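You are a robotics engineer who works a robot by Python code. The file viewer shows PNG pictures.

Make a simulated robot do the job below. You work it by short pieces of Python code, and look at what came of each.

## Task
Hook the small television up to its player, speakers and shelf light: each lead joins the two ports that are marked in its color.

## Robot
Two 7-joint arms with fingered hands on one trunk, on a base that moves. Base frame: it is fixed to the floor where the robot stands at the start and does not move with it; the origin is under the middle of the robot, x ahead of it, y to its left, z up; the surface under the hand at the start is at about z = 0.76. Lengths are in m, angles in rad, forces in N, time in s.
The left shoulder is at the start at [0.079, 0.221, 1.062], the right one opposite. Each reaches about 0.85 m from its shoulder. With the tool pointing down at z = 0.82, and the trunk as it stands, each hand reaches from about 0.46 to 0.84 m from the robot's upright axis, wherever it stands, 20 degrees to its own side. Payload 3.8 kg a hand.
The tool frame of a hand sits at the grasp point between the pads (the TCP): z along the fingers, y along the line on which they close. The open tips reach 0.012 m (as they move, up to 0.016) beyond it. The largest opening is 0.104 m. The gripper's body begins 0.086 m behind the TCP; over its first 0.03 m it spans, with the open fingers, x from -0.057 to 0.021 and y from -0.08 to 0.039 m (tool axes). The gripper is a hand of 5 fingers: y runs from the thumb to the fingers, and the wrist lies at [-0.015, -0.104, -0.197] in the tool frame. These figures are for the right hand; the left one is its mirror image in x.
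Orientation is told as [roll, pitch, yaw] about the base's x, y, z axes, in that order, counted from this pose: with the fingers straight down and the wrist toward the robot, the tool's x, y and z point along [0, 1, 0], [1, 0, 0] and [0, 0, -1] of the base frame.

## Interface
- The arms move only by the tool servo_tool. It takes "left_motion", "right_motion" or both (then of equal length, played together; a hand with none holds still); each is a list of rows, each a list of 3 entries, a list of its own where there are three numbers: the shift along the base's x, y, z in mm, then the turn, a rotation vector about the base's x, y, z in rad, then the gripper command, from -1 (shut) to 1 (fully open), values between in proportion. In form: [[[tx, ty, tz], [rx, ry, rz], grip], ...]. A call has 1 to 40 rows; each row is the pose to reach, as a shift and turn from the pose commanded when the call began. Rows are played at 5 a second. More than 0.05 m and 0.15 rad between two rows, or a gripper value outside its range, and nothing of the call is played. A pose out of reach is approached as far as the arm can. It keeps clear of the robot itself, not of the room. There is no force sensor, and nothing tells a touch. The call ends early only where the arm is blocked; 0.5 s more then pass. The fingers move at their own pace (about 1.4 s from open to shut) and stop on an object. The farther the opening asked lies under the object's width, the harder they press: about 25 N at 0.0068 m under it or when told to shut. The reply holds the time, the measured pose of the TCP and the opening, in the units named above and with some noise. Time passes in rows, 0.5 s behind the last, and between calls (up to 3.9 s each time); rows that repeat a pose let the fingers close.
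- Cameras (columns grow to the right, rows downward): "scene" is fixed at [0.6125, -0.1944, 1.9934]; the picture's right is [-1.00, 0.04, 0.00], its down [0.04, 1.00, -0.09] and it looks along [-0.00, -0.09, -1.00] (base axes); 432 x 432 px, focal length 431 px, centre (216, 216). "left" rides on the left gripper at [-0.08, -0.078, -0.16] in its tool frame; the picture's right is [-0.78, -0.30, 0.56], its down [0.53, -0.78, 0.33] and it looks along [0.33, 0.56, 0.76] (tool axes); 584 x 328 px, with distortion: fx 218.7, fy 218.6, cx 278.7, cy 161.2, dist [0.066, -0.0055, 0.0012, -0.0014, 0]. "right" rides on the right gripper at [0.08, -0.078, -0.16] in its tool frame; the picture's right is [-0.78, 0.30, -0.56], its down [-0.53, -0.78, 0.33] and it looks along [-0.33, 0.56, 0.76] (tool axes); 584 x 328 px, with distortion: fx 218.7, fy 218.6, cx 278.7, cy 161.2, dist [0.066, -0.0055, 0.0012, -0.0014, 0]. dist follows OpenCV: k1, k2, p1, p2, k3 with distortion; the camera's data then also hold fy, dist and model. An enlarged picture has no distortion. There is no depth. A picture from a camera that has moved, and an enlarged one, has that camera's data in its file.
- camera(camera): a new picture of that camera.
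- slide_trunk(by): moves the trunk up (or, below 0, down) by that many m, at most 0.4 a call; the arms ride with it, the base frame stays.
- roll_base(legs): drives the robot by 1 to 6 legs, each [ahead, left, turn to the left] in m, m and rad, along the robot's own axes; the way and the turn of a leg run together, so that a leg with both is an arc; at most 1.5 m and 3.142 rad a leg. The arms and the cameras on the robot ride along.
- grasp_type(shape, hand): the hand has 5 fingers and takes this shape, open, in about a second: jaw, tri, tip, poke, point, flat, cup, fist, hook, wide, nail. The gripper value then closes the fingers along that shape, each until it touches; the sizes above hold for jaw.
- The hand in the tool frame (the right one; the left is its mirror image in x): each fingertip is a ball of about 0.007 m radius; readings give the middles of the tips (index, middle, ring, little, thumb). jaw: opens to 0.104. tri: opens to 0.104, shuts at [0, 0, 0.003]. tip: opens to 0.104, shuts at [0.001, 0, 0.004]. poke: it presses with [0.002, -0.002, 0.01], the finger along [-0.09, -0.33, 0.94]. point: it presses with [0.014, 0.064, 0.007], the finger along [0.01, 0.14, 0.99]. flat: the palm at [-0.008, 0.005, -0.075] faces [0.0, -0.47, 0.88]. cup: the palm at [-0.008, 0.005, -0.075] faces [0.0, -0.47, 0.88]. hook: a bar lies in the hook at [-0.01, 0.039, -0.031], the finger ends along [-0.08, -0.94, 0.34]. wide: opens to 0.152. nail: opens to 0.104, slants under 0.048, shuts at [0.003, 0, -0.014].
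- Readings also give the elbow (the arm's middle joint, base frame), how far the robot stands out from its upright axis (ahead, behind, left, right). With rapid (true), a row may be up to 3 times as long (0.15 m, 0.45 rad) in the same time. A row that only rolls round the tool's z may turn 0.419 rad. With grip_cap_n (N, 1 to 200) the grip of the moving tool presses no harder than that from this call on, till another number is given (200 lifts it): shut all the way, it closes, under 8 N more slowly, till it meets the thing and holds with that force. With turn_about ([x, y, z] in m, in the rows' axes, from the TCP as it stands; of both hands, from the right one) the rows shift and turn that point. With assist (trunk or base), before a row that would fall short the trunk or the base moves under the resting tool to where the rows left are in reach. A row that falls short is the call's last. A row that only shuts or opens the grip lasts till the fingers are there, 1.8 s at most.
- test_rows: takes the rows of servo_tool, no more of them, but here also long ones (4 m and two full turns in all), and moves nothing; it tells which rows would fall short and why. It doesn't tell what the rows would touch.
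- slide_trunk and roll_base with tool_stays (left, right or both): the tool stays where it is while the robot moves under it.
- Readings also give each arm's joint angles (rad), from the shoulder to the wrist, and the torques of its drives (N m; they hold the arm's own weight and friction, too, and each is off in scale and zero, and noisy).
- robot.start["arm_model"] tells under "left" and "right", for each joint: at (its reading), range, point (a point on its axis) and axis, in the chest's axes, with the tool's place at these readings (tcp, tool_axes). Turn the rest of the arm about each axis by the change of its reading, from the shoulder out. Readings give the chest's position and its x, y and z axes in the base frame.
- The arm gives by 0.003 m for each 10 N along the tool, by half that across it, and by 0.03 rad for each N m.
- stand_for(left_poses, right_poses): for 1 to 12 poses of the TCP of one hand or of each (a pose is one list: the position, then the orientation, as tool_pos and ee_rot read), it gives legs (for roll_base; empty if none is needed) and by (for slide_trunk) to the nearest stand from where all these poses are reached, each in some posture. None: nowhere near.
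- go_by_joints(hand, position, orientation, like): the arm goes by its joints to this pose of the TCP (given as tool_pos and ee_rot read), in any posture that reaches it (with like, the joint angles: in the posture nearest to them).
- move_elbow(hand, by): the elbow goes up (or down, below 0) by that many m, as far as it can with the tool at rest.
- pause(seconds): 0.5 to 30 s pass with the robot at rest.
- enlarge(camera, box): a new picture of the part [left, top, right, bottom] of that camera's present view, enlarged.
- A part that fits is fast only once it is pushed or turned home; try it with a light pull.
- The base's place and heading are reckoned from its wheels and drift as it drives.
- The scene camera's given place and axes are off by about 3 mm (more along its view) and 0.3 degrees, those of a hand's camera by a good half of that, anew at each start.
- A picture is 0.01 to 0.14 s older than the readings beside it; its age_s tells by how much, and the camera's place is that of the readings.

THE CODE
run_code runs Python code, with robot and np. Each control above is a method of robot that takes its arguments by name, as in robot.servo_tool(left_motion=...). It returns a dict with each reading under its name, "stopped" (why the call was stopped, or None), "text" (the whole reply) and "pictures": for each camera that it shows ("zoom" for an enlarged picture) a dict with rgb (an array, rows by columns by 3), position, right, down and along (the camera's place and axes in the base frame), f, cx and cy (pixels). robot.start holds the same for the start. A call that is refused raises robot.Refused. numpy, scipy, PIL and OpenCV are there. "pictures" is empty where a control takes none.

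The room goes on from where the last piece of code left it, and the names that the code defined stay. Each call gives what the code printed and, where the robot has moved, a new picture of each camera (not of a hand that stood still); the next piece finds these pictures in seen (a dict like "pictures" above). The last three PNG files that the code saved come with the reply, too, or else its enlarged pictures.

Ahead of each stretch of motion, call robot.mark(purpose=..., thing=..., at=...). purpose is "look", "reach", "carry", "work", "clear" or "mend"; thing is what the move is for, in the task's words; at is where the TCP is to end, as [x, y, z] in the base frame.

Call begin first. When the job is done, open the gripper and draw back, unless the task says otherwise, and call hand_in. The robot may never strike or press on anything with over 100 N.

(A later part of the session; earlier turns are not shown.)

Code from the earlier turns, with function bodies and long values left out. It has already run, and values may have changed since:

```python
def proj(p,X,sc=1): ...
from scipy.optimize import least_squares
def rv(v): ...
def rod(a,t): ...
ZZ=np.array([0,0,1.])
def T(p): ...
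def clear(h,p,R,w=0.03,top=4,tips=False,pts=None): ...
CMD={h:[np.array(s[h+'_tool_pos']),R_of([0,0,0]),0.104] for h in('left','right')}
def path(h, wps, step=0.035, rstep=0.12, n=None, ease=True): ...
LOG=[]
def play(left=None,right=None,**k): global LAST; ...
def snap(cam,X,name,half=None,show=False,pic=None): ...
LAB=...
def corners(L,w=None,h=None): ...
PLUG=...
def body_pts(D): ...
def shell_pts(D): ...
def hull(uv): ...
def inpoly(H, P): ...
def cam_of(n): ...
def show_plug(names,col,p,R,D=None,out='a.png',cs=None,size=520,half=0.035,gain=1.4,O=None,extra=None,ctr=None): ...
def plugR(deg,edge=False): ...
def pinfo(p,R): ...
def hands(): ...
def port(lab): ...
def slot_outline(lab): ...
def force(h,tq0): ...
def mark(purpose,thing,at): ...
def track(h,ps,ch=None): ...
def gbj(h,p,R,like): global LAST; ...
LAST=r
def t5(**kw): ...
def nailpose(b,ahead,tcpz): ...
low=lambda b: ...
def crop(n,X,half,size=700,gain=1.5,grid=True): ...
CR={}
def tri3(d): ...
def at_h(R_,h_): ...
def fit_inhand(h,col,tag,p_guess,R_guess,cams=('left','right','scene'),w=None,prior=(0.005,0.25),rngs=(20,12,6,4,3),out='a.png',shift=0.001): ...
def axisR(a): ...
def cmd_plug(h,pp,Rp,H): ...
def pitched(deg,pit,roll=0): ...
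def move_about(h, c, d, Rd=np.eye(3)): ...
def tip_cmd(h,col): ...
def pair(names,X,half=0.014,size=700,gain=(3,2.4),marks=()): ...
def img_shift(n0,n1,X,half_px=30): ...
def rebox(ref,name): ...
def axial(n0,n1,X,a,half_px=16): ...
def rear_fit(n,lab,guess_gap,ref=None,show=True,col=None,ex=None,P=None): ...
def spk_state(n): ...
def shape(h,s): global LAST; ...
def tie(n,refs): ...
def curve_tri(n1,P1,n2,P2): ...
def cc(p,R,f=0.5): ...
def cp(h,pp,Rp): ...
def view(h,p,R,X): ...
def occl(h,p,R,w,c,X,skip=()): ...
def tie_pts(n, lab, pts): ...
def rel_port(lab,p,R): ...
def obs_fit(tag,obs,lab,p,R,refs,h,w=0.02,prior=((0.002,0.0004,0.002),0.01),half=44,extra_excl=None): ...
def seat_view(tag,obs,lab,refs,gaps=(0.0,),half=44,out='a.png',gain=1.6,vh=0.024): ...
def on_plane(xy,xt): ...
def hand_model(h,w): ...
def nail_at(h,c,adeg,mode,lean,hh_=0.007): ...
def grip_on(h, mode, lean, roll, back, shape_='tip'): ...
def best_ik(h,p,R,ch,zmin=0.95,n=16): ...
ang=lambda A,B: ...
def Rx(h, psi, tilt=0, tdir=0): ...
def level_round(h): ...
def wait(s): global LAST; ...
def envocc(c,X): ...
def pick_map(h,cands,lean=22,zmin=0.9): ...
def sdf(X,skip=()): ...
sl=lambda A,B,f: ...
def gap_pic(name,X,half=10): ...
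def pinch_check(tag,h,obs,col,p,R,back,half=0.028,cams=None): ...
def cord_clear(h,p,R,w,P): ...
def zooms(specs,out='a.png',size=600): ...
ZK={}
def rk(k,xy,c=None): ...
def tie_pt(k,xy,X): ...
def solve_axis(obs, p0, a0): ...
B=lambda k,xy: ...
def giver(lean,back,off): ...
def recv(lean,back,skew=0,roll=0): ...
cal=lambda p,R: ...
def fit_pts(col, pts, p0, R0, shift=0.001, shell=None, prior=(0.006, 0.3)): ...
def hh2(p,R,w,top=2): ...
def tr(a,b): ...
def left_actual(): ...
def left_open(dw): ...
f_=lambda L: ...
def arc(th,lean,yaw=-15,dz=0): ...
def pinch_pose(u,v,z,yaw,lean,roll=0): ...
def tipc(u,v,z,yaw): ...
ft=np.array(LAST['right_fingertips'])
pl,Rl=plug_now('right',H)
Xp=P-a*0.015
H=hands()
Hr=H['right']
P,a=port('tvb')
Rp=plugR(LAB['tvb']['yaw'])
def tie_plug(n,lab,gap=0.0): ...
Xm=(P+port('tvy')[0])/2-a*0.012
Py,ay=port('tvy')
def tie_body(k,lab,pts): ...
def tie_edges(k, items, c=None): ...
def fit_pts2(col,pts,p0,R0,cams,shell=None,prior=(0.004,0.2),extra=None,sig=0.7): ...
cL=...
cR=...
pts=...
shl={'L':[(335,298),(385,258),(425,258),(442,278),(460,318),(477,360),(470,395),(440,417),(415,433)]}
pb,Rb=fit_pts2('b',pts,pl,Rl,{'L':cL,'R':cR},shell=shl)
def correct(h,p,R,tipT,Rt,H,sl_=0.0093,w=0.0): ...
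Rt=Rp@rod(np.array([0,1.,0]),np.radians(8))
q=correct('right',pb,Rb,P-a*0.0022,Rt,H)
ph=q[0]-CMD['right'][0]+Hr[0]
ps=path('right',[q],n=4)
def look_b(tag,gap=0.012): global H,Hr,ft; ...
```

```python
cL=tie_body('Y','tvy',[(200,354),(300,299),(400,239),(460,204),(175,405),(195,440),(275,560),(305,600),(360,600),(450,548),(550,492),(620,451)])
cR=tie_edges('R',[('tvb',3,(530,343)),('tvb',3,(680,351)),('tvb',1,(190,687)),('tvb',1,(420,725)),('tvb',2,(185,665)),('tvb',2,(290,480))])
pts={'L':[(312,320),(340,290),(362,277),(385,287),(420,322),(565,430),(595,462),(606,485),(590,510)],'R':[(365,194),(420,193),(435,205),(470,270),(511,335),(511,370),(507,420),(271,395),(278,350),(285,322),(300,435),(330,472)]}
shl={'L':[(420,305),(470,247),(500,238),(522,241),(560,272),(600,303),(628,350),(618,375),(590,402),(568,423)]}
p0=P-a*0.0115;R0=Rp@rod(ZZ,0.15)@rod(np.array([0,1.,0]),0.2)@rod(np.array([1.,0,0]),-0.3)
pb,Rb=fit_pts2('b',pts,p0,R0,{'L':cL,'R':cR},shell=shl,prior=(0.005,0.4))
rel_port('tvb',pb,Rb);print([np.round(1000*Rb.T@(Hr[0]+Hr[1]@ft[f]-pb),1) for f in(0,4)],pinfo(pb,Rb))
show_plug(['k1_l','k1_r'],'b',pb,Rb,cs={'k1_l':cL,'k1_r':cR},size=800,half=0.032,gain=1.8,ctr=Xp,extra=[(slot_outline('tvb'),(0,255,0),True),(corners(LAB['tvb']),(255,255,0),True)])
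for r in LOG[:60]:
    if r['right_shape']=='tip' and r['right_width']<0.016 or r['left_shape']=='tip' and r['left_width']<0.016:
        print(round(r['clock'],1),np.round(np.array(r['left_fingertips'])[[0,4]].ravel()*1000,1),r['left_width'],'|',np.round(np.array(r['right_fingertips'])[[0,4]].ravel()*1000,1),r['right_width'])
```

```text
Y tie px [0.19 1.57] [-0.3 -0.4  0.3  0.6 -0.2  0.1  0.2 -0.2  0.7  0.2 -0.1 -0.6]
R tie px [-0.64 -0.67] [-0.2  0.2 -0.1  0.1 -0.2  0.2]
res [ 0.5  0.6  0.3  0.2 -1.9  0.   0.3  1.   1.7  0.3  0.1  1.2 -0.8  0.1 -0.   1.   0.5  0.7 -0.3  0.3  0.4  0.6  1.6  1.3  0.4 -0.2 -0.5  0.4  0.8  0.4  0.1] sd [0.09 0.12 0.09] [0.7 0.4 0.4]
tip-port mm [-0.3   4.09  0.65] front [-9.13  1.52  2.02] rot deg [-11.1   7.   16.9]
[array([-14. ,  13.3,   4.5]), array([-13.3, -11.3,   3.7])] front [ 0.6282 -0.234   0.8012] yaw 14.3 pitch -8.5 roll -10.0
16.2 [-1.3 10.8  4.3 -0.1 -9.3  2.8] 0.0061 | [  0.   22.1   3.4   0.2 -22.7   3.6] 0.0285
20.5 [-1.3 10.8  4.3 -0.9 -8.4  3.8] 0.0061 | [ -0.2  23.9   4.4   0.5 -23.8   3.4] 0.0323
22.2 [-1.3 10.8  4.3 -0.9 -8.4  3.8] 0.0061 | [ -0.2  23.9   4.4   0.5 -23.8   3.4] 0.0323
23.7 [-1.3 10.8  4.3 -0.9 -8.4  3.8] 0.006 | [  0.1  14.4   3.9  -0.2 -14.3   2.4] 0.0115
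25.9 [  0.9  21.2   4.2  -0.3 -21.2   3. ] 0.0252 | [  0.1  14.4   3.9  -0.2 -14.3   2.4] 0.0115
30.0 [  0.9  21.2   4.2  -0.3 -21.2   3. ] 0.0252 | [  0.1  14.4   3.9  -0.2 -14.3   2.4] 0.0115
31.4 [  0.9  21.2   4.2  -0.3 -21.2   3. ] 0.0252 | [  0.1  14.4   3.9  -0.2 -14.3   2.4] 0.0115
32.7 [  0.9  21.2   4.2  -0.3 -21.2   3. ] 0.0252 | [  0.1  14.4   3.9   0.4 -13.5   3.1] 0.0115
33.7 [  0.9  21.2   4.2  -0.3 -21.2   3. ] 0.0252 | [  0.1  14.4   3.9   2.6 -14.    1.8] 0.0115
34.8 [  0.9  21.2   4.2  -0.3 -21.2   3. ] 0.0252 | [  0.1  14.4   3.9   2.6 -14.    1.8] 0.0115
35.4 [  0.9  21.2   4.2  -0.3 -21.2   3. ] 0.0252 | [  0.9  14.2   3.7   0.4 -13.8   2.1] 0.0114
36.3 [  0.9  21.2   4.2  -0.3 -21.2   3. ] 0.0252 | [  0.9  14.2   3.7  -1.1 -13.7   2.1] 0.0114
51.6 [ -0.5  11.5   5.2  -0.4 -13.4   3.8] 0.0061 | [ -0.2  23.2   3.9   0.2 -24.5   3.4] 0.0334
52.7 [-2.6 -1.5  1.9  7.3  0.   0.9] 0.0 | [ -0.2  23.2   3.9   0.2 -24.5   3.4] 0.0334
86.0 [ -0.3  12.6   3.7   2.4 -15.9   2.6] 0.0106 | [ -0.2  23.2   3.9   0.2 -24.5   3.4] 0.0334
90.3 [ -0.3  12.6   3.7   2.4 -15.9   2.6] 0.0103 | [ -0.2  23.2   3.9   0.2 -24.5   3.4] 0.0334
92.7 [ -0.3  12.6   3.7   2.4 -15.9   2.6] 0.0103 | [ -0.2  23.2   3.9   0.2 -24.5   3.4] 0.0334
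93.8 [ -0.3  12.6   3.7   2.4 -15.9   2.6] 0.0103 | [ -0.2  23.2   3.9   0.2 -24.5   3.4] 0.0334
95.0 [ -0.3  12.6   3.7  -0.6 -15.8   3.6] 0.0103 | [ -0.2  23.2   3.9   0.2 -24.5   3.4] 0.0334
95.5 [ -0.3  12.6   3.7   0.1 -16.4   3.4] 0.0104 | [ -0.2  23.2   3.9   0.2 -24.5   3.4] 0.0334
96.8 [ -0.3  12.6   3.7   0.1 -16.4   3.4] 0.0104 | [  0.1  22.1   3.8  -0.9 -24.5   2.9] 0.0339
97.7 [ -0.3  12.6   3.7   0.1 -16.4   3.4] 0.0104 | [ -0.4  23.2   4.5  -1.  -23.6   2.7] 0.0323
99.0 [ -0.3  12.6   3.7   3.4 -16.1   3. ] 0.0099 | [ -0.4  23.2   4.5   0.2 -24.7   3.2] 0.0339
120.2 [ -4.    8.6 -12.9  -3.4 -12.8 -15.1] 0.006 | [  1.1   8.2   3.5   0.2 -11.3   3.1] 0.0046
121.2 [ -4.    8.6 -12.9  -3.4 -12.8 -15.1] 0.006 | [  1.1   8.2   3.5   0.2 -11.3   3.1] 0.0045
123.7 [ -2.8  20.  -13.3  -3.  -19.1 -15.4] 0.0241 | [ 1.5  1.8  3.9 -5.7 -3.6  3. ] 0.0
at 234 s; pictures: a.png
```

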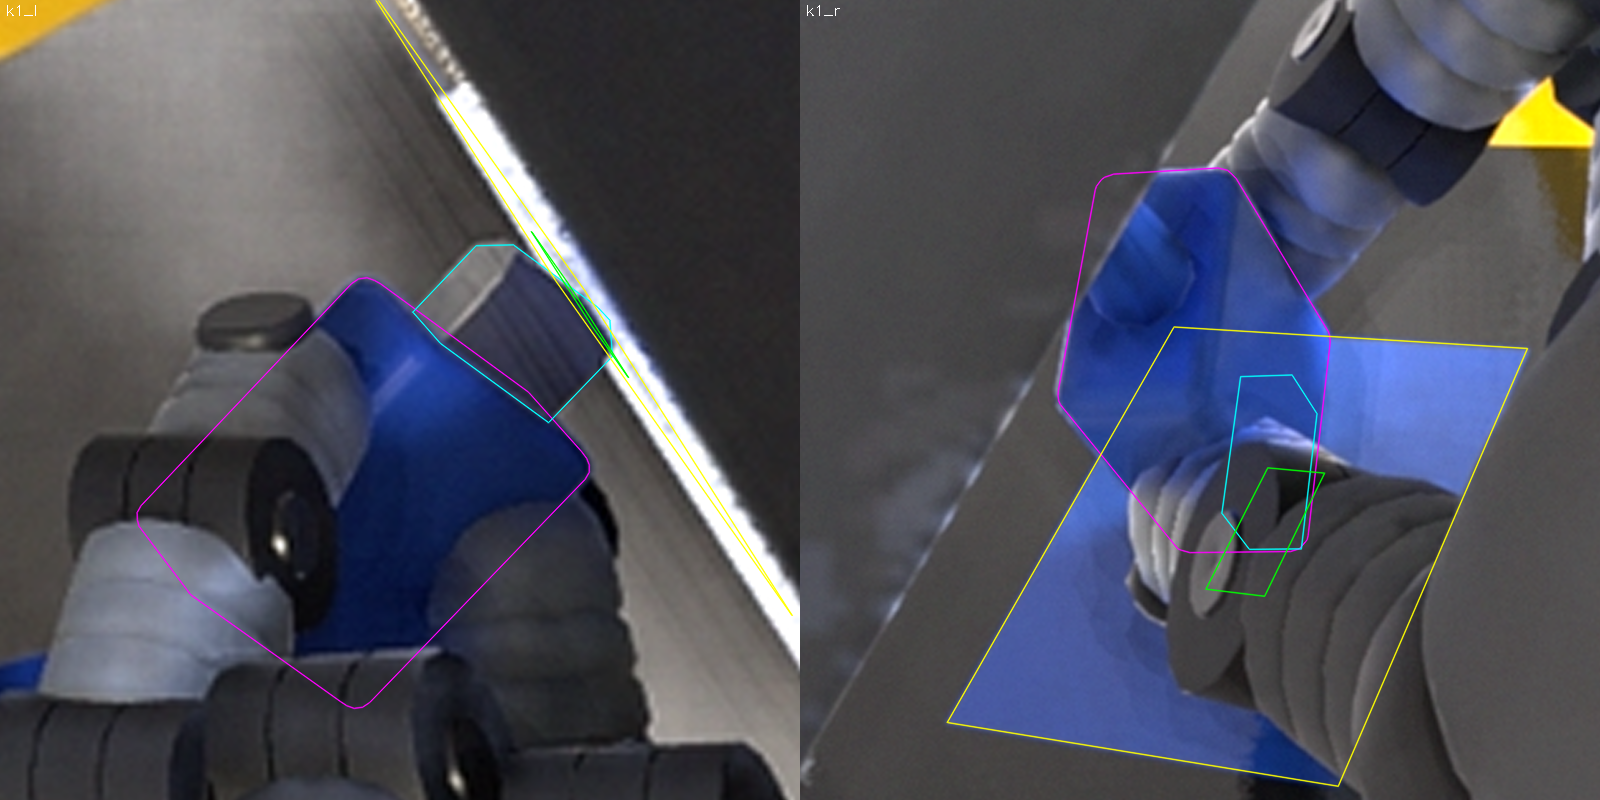

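```python
Rt=Rp@rod(np.array([0,1.,0]),np.radians(5));l_=Rp[:,1]
ps=[correct('right',pb,Rb,P+Rp@np.array(t)/1000,sl(Rb,Rt,f),H) for t,f in(((-0.5,2.2,0.3),0.25),((-0.4,0.3,0.0),0.5),((0.5,0,0),0.6),((1.8,0,0),0.65))]
for q in ps:print(np.round(1000*T(q[0]-CMD['right'][0]),1),f_(clear('right',q[0]-CMD['right'][0]+Hr[0],q[1],0.016,3)))
tq0=np.array(LAST['right_joint torques'])
mark('work','blue lead',ps[-1][0])
play(right=ps);look_b('k2');print(force('right',tq0))
```

```text
[-0.7 -0.5 -0.8] 11:player/index 12:tvbase/ttip 34:yplug/index
[-1.  -0.9 -1.5] 10:player/thumb 13:tvbase/ttip 34:yplug/index
[-0.3 -0.6 -1.7] 9:player/thumb 13:tvbase/ttip 34:yplug/index
[ 1.  -0.4 -1.7] 9:player/thumb 12:tvbase/ttip 34:yplug/index
right T [ 0.6162 -0.2374  0.8071] err mm [ 0.5 -0.4  0.9] rot [-0.83   2.706 -1.248] w 0.0103 q [ 1.68  0.72 -1.64  1.51  2.2  -0.68 -1.66] elb [ 0.23 -0.49  1.03]
[[  0.8  13.4   4. ]
 [ -2.3 -12.4   2. ]]
left img shift vs j9 (array([ 0.24, -0.17,  0.02]), 0.994)
(array([-0.3, -0.2, -2.3]), array([-2.23,  0.55, -0.18,  0.04, -0.25, -0.03, -0.03]))
at 235 s; pictures: scene, right, c.png, a.png
```

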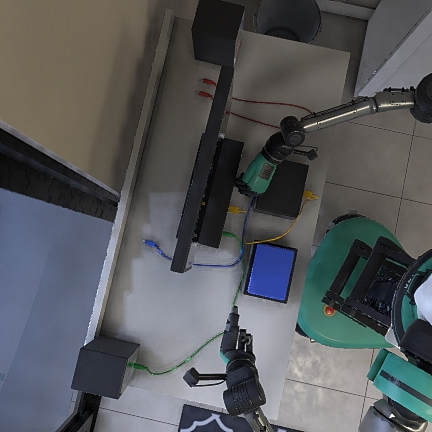

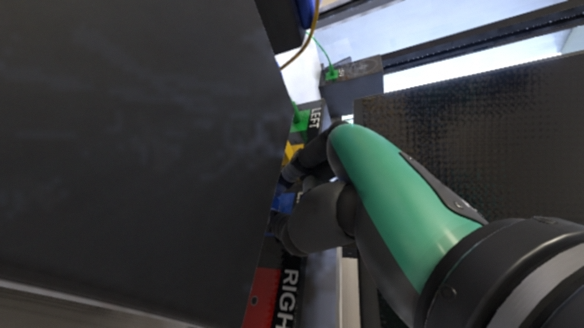

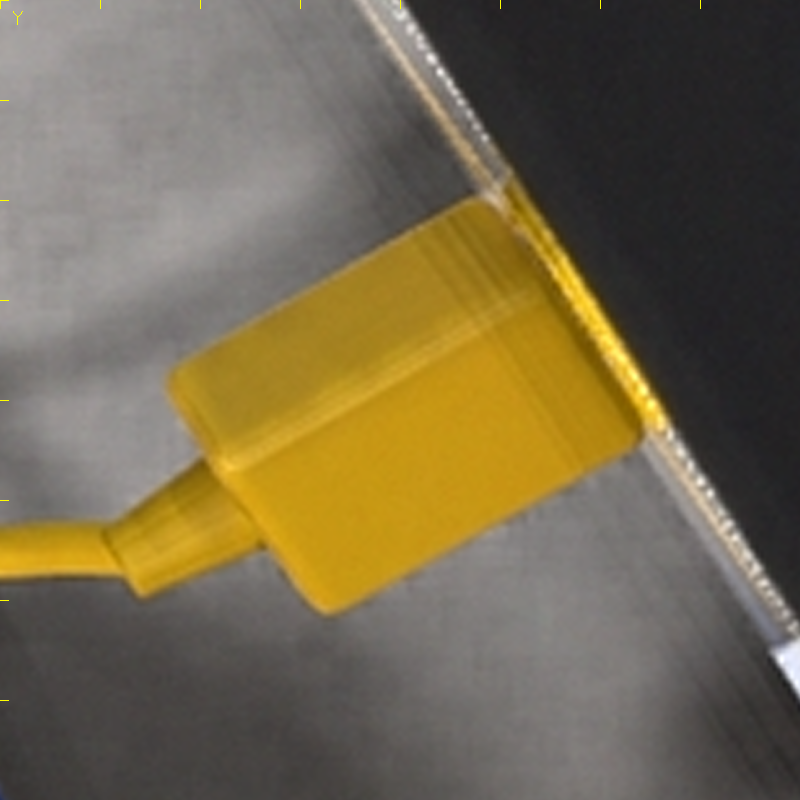

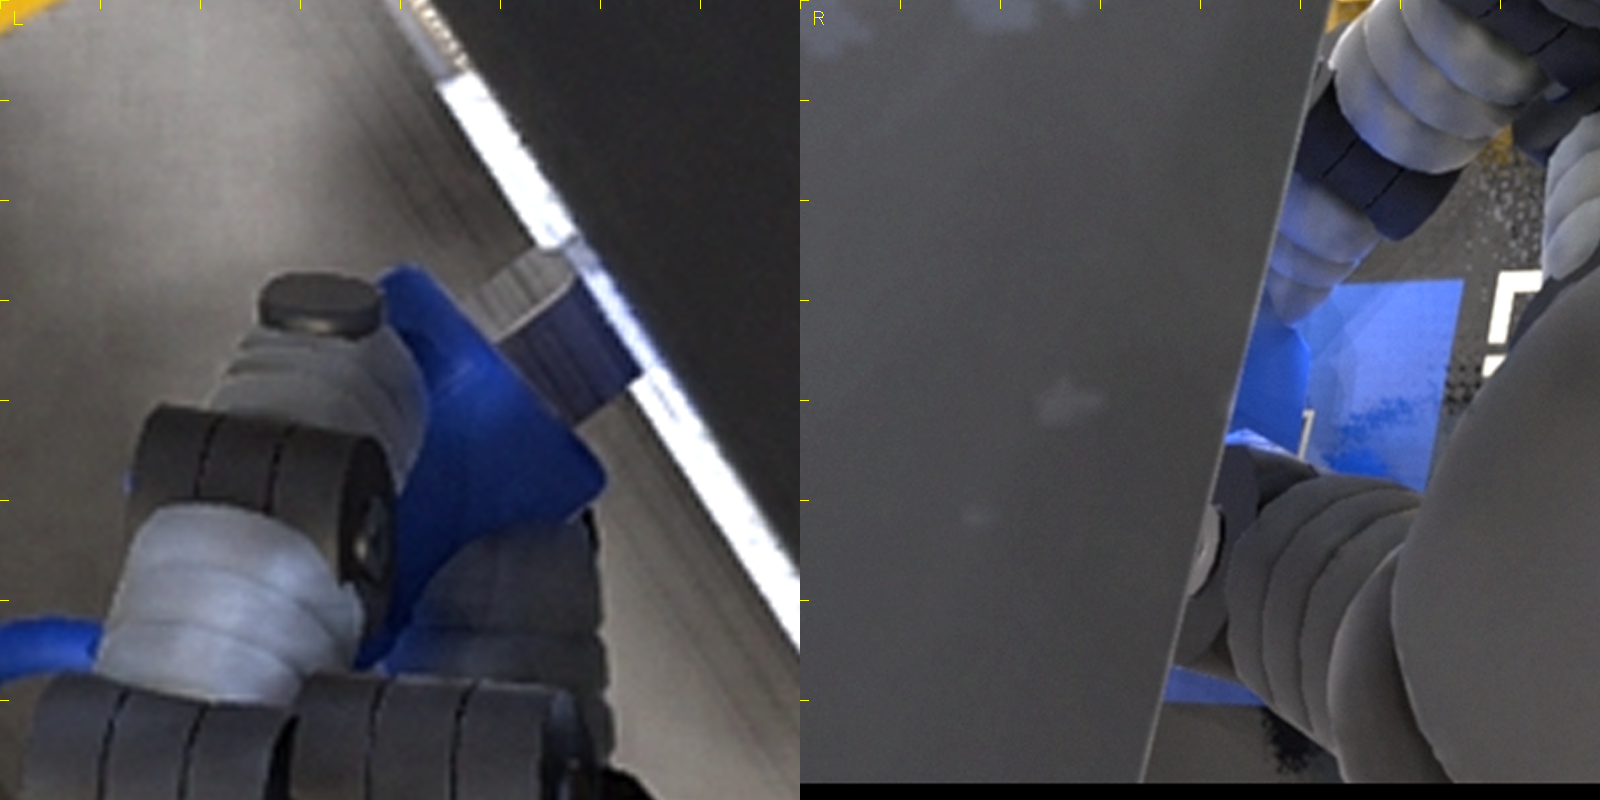

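```python
YP=[(200,354),(300,299),(400,239),(460,204),(175,405),(195,440),(275,560),(305,600),(360,600),(450,548),(550,492),(620,451)]
cL=tie_body('Y','tvy',YP)
cR=tie_edges('R',[('tvb',3,(540,283)),('tvb',3,(655,280)),('tvb',1,(375,703)),('tvb',1,(450,705)),('tvb',0,(662,290)),('tvb',0,(630,470))])
pts={'L':[(378,277),(400,265),(418,267),(460,305),(500,348),(565,423),(600,462),(607,482),(592,500),(560,517),(125,482)],'R':[(500,330),(511,352),(508,400),(500,450)]}
shl={'L':[(468,295),(535,250),(580,427),(640,378)]}
pb,Rb=fit_pts2('b',pts,P-a*0.007,sl(Rb,Rt,0.65),{'L':cL,'R':cR},shell=shl,prior=(0.003,0.1))
rel_port('tvb',pb,Rb);print([np.round(1000*Rb.T@(Hr[0]+Hr[1]@ft[f]-pb),1) for f in(0,4)],pinfo(pb,Rb),np.round(Rp.T@Hr[1],2))
show_plug(['k2_l','k2_r'],'b',pb,Rb,cs={'k2_l':cL,'k2_r':cR},size=800,half=0.032,gain=1.8,ctr=Xp,extra=[(slot_outline('tvb'),(0,255,0),True),(corners(LAB['tvb']),(255,255,0),True)])
```

```text
Y tie px [0.19 1.57] [-0.3 -0.4  0.3  0.6 -0.2  0.1  0.2 -0.2  0.7  0.2 -0.1 -0.6]
R tie px [ 1.51 -3.33] [ 0.4 -0.3  0.3 -0.2 -0.2  0.2]
res [ 0.6 -0.2 -0.8 -0.   0.1 -0.1  0.2  0.2  0.1 -1.3 -0.2  0.4 -0.8  0.5  0.1  0.3 -0.7  0.7 -0.3] sd [0.11 0.19 0.13] [1.2 1.5 1.2]
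tip-port mm [2.03 0.26 0.06] front [-7.17 -0.75  0.93] rot deg [-1.7  5.3  6.3]
[array([-13.1,  14.7,   4.8]), array([-13.1, -11.3,   4.2])] front [ 0.6301 -0.2363  0.8001] yaw 4.4 pitch -5.4 roll -1.4 [[-0.85 -0.05  0.52]
 [ 0.03  0.99  0.13]
 [-0.52  0.13 -0.84]]
at 235 s; pictures: a.png
```

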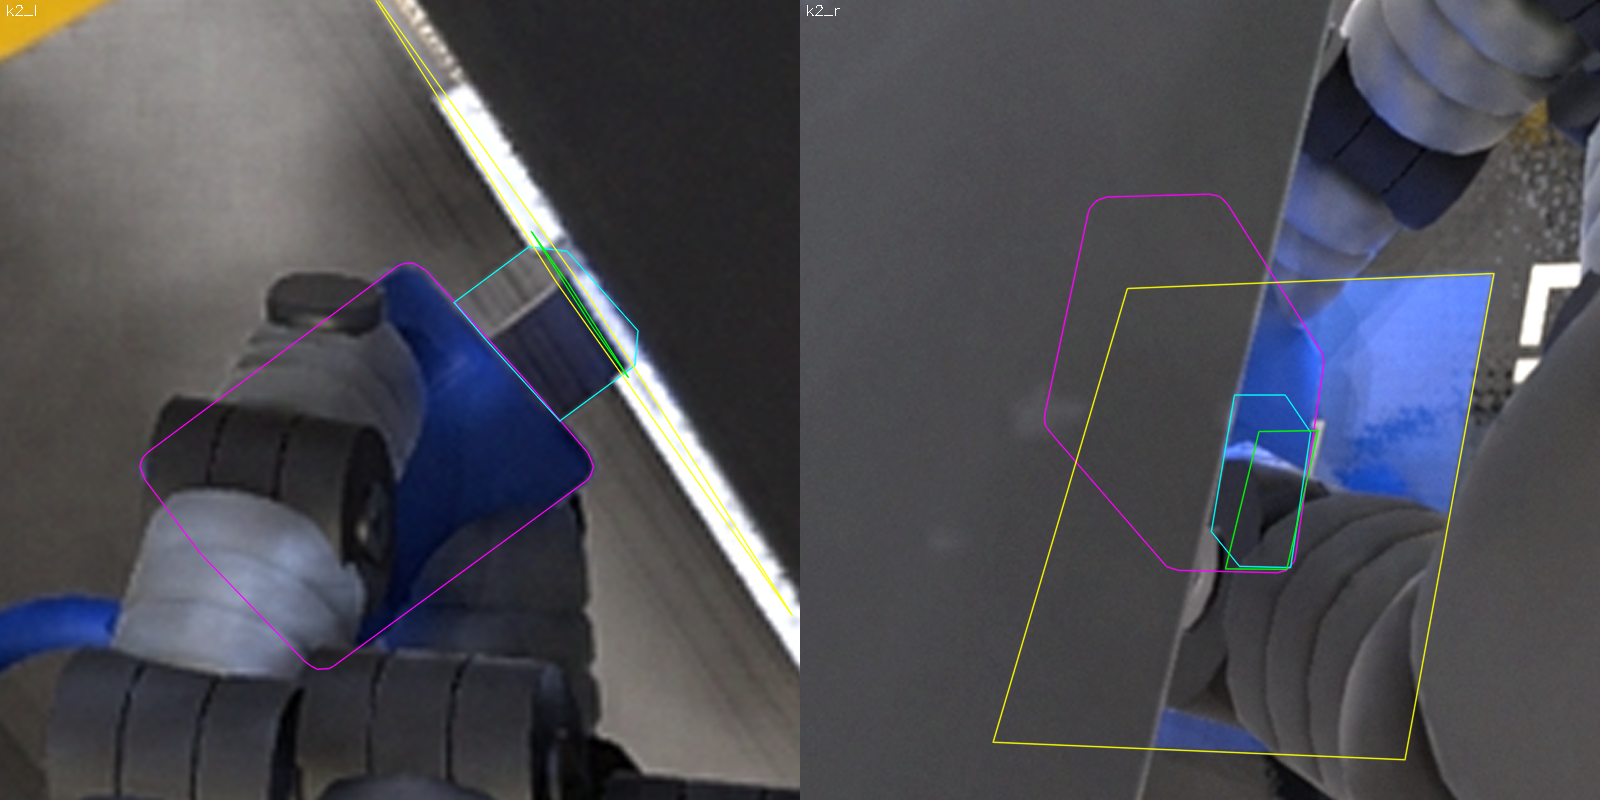

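```python
def relp(h,ds,Rp_,w=None):
    p,R,w_=CMD[h];return [(p+Rp_@np.array(d)/1000,R,w_ if w is None else w) for d in ds]
play(right=relp('right',[(1.2,0.8,-0.9),(2.8,1.6,-1.8),(4.5,2.0,-2.3)],Rp));look_b('k3');print(force('right',tq0))
```

```text
right T [ 0.6179 -0.2333  0.8063] err mm [-2.3  1.8  2.4] rot [-0.838  2.704 -1.251] w 0.0108 q [ 1.67  0.71 -1.64  1.49  2.2  -0.69 -1.66] elb [ 0.24 -0.48  1.02]
[[  0.8  13.4   4. ]
 [  2.6 -11.6   1.6]]
left img shift vs j9 (array([ 1.15, -2.54,  0.89]), 0.988)
(array([ 3.8, -0.2, -3.3]), array([-1.83,  0.57,  0.25, -1.07, -0.45,  0.65, -0.09]))
at 236 s; pictures: scene, right, c.png, a.png
```

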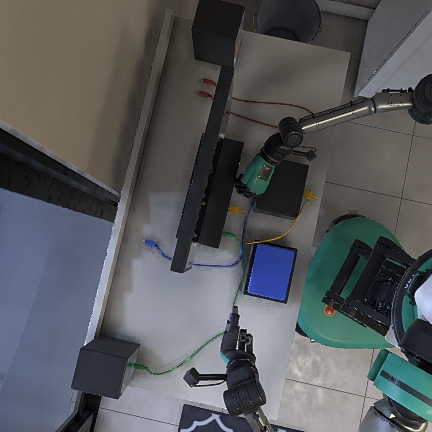

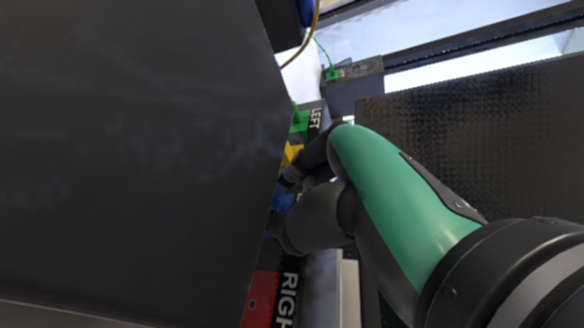

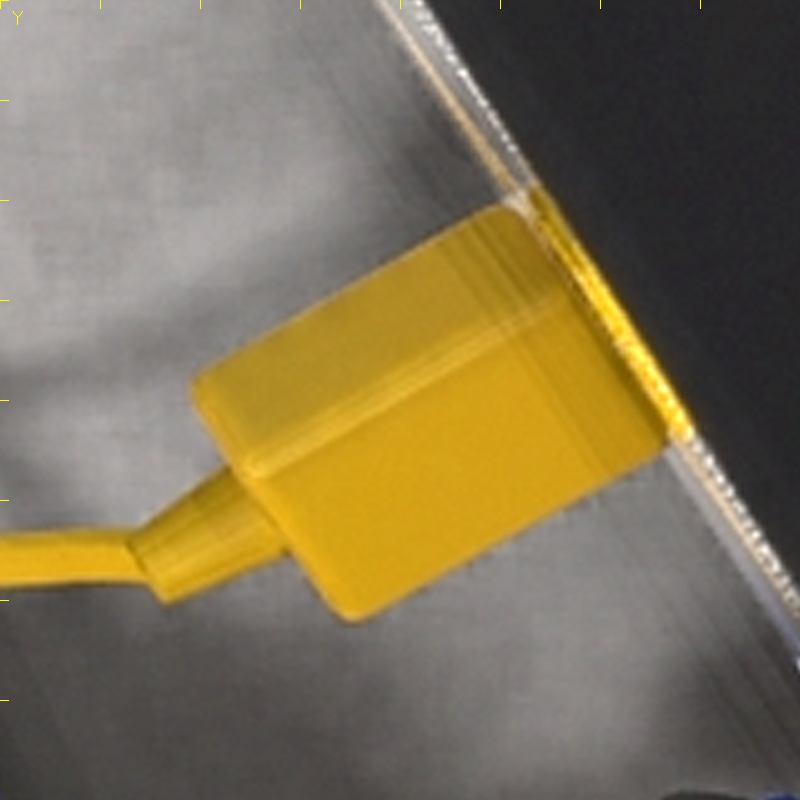

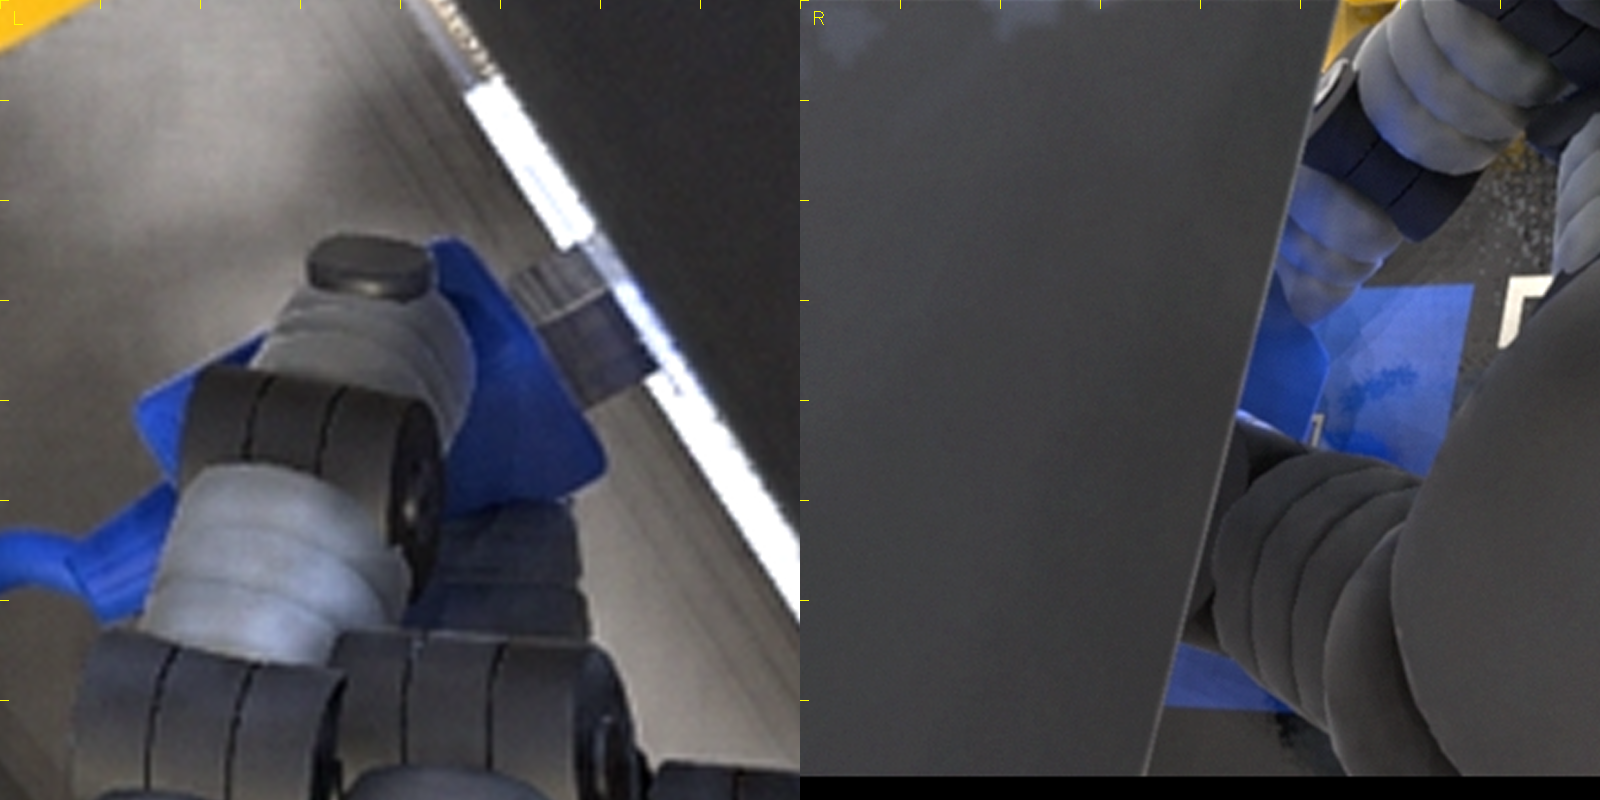

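```python
cL=tie_body('Y','tvy',[(x+23,y+8) for x,y in YP])
cR=tie_edges('R',[('tvb',3,(570,286)),('tvb',3,(665,284)),('tvb',1,(375,708)),('tvb',1,(470,711)),('tvb',0,(672,295)),('tvb',0,(640,470))])
pts={'L':[(432,241),(452,237),(470,255),(510,310),(545,355),(585,415),(607,460),(602,480),(565,497),(135,412),(145,395),(200,367),(262,333),(150,450),(175,485)],'R':[(512,325),(529,358),(522,390),(503,440),(480,280)]}
shl={'L':[(510,277),(555,253),(590,410),(655,372)]}
pb,Rb=fit_pts2('b',pts,P-a*0.0065,Rp,{'L':cL,'R':cR},shell=shl,prior=(0.003,0.1))
rel_port('tvb',pb,Rb);print([np.round(1000*Rb.T@(Hr[0]+Hr[1]@ft[f]-pb),1) for f in(0,4)],pinfo(pb,Rb),np.round(Rp.T@Hr[1],2))
show_plug(['k3_l','k3_r'],'b',pb,Rb,cs={'k3_l':cL,'k3_r':cR},size=800,half=0.032,gain=1.8,ctr=Xp,extra=[(slot_outline('tvb'),(0,255,0),True),(corners(LAB['tvb']),(255,255,0),True)])
```

```text
Y tie px [4.77 3.18] [-0.3 -0.4  0.3  0.6 -0.2  0.1  0.2 -0.2  0.7  0.2 -0.1 -0.6]
R tie px [ 5.03 -1.7 ] [ 0.7  0.1  0.7  0.1 -0.3  0.4]
res [ 0.4  0.2 -1.1 -0.6  0.4  0.6 -0.4  0.7  0.1 -0.7  0.4  0.1  0.3 -0.1 -0.9  0.9 -0.3  0.8 -1.1 -0.4 -0.4 -0.4  0.3 -0.6] sd [0.12 0.15 0.11] [0.9 0.6 0.8]
tip-port mm [3.13 0.81 0.05] front [-6.17  0.78  0.07] rot deg [4.4 0.1 0.2]
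[array([-12.4,  14.9,   5.2]), array([-13.9, -10.2,   5.1])] front [ 0.6311 -0.2349  0.7992] yaw -1.7 pitch -0.1 roll 4.4 [[-0.85 -0.05  0.52]
 [ 0.02  0.99  0.13]
 [-0.52  0.12 -0.84]]
at 236 s; pictures: a.png
```

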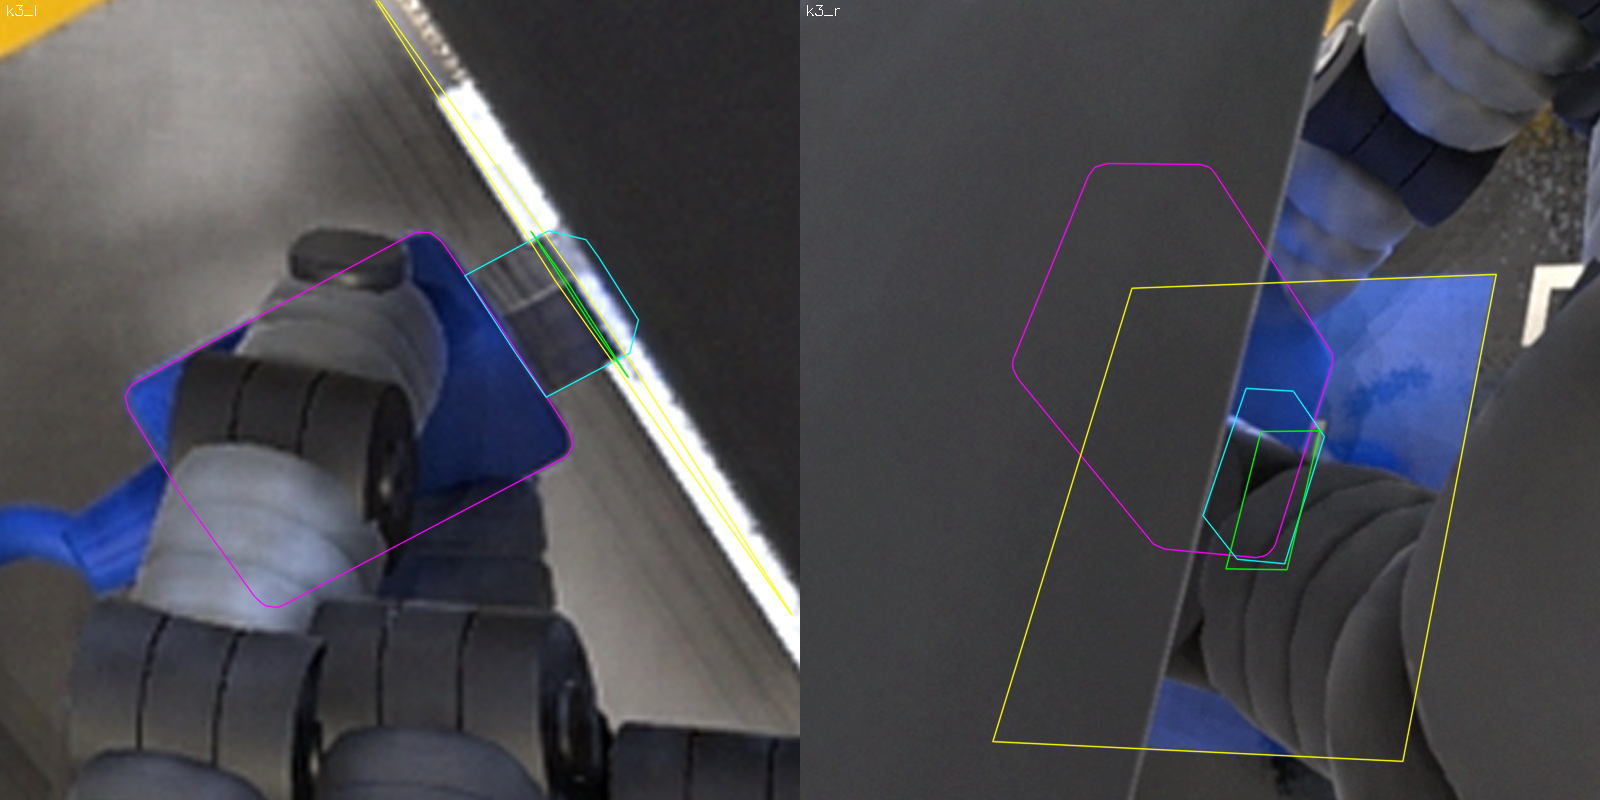

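```python
c=pb+CMD['right'][0]-Hr[0]
ps=[(*move_about('right',c,Rp@np.array(d)/1000,rod(a,np.radians(r)))[:2],0.0) for d,r in(((1.5,-0.7,0),-3),((3.5,-1.2,0),-5.5),((6.0,-1.6,0),-6.5))]
play(right=ps);look_b('k4');print(force('right',tq0))
```

```text
right T [ 0.6227 -0.2324  0.8077] err mm [-3.6  3.6  4. ] rot [-0.888  2.551 -1.509] w 0.0117 q [ 1.76  0.66 -1.72  1.5   2.08 -0.69 -1.54] elb [ 0.25 -0.48  1.04]
[[  0.2  13.4   3.6]
 [  4.9 -10.6   1.5]]
left img shift vs j9 (array([ 0.18, -1.39,  0.6 ]), 0.988)
(array([ 9.3, -3.8, -4.9]), array([-0.47,  2.61, -0.45, -3.87, -1.57,  1.36, -0.29]))
at 237 s; pictures: scene, right, c.png, a.png
```

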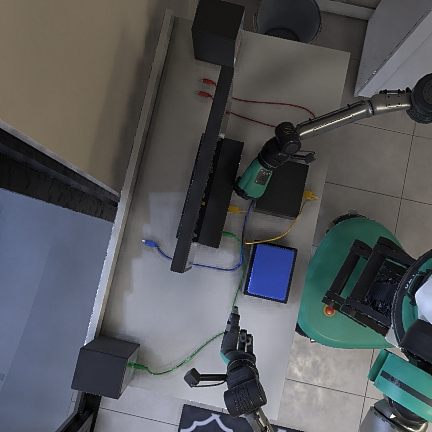

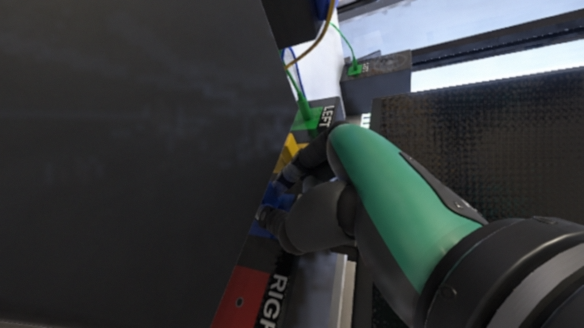

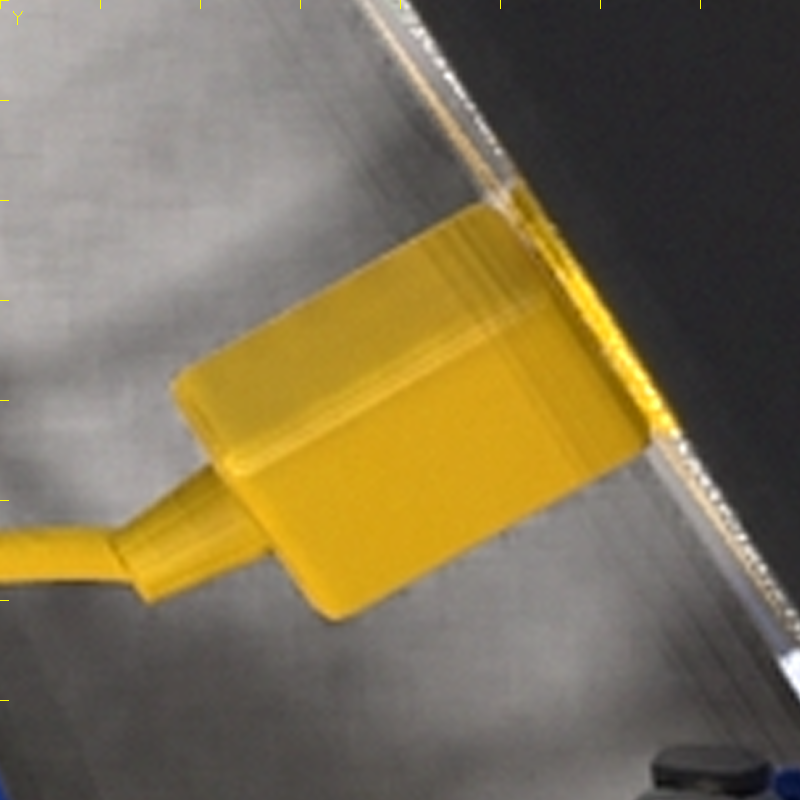

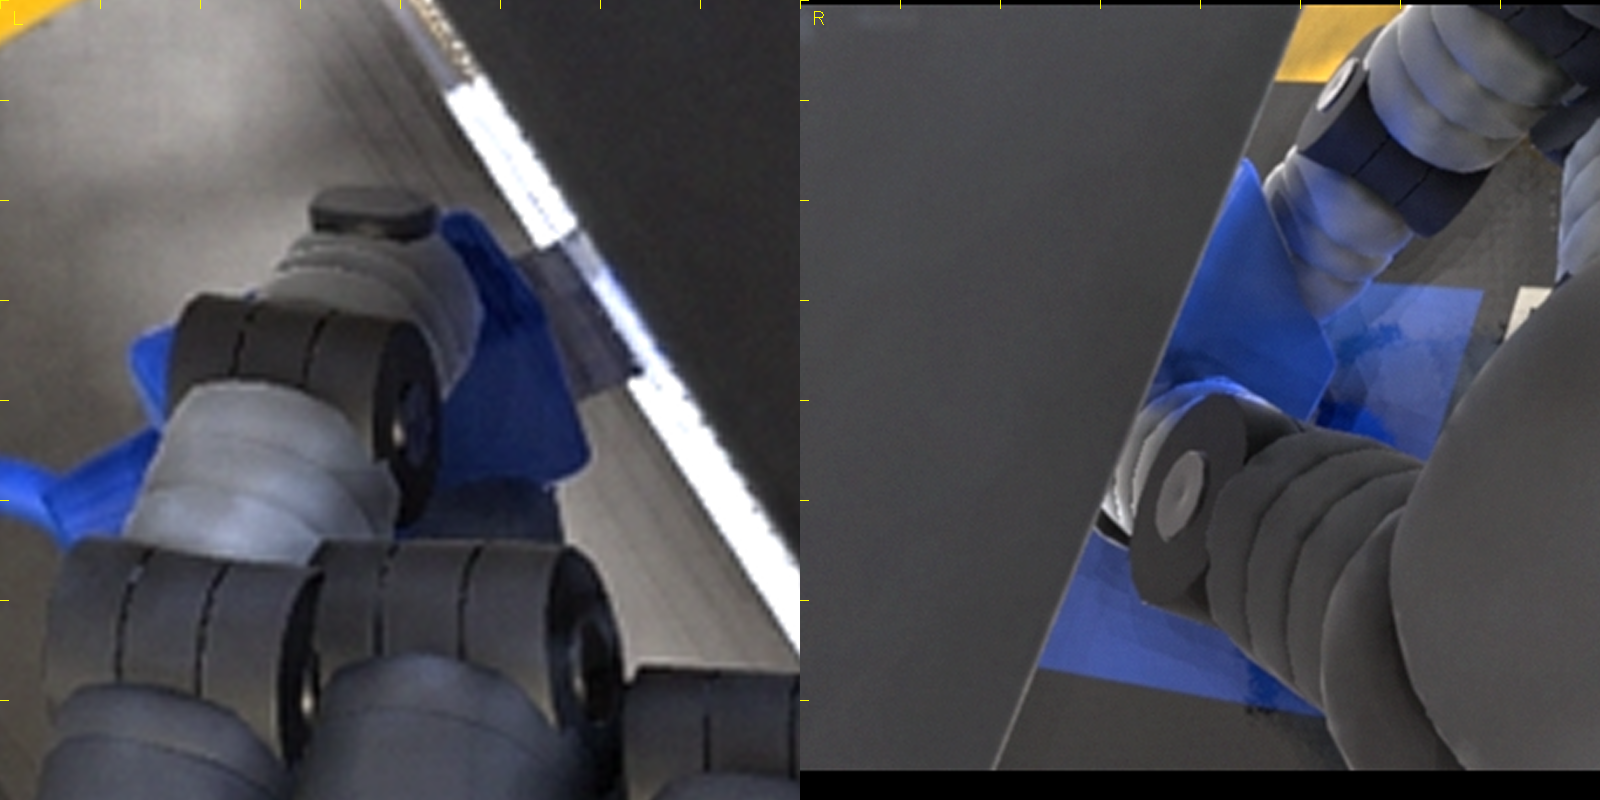

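```python
cL=tie_body('Y','tvy',[(x+6,y+6) for x,y in YP])
cR=tie_edges('R',[('tvb',3,(575,284)),('tvb',3,(680,290)),('tvb',1,(250,669)),('tvb',1,(510,715)),('tvb',0,(682,297)),('tvb',0,(635,460))])
pts={'L':[(442,213),(462,211),(480,225),(515,270),(545,320),(570,385),(591,450),(585,470),(550,482),(130,345),(140,333),(170,323),(140,395),(155,425)],'R':[(447,158),(460,178),(490,260),(520,320),(537,362),(530,385),(508,420)]}
shl={'L':[(515,260),(545,250),(580,400),(635,378)]}
pb,Rb=fit_pts2('b',pts,P-a*0.0055,Rp,{'L':cL,'R':cR},shell=shl,prior=(0.003,0.1))
rel_port('tvb',pb,Rb);print([np.round(1000*Rb.T@(Hr[0]+Hr[1]@ft[f]-pb),1) for f in(0,4)],pinfo(pb,Rb),np.round(Rp.T@Hr[1],2))
show_plug(['k4_l','k4_r'],'b',pb,Rb,cs={'k4_l':cL,'k4_r':cR},size=800,half=0.032,gain=1.8,ctr=Xp,extra=[(slot_outline('tvb'),(0,255,0),True),(corners(LAB['tvb']),(255,255,0),True)])
```

```text
Y tie px [1.39 2.77] [-0.3 -0.4  0.3  0.6 -0.2  0.1  0.2 -0.1  0.7  0.2 -0.1 -0.6]
R tie px [ 1.08 -6.61] [-0.8 -0.2 -0.2 -0.8 -1.1  0.9]
res [ 0.7 -0.2 -1.2 -0.4 -0.5  0.8  1.   0.6 -0.4 -0.3  0.6  0.1 -0.  -1.1  0.9  0.8 -2.   0.5  0.1  0.7 -1.1 -0.7 -1.2 -0.4 -0.5] sd [0.1  0.13 0.1 ] [1.  0.4 0.5]
tip-port mm [ 4.41 -0.6  -0.13] front [-4.76  0.99 -0.09] rot deg [ 2.1  0.1 -9.8]
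[array([-13.6,  14.5,   4. ]), array([-13.2, -10. ,   4.1])] front [ 0.6325 -0.2347  0.799 ] yaw -11.7 pitch -0.2 roll 2.1 [[-0.85 -0.06  0.52]
 [-0.04  1.    0.04]
 [-0.52  0.01 -0.85]]
at 237 s; pictures: a.png
```

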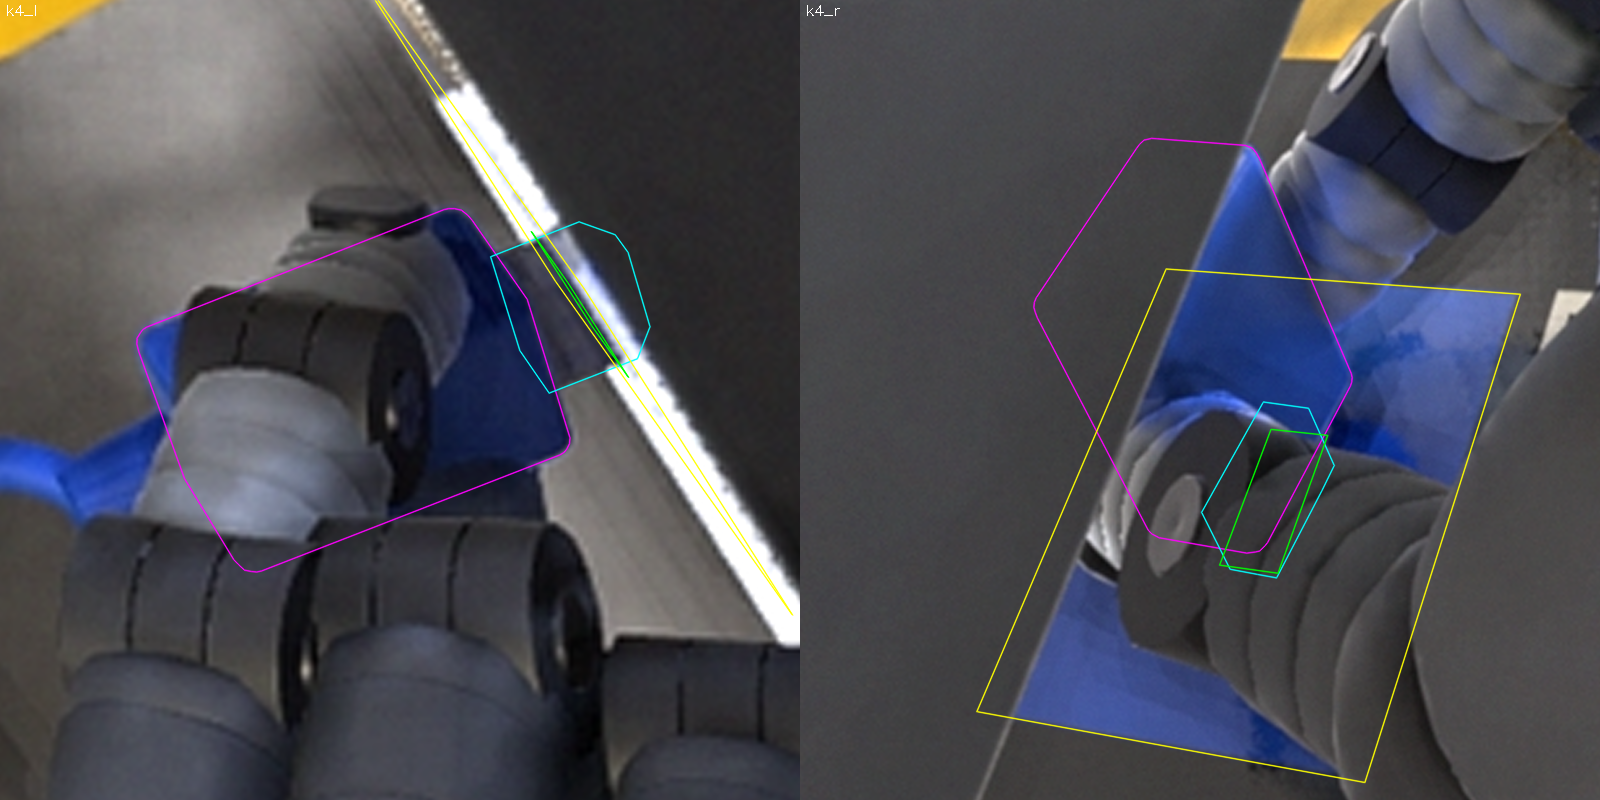

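```python
c=P+CMD['right'][0]-Hr[0]+Rp@np.array([-0.0036,0.0036,0.003])*0
ps=[(*move_about('right',c,Rp@np.array(d)/1000,rod(ZZ,np.radians(r)))[:2],0.0) for d,r in(((0,-0.6,0),4),((1.0,-1.2,0),8),((3.0,-1.9,0),9),((5.0,-2.5,0),9))]
print(np.round(1000*Rp.T@(ps[-1][0]-CMD['right'][0]),1))
play(right=ps);look_b('k5');print(force('right',tq0))
```

```text
[ 4.6 -5.2  0. ]
right T [ 0.6267 -0.2379  0.8071] err mm [-4.   3.3  3.4] rot [-1.278  2.382 -1.5  ] w 0.0115 q [ 1.69  0.62 -1.61  1.35  2.18 -0.88 -1.8 ] elb [ 0.26 -0.47  1.03]
[[ 0.2 14.7  3.4]
 [ 4.  -9.6  1.8]]
left img shift vs j9 (array([-0.1 , -1.26,  0.61]), 0.992)
(array([ 8.4, -4.6, -3.8]), array([-0.03,  3.12, -0.04, -3.8 , -1.53,  1.57, -0.31]))
at 238 s; pictures: scene, right, c.png, a.png
```

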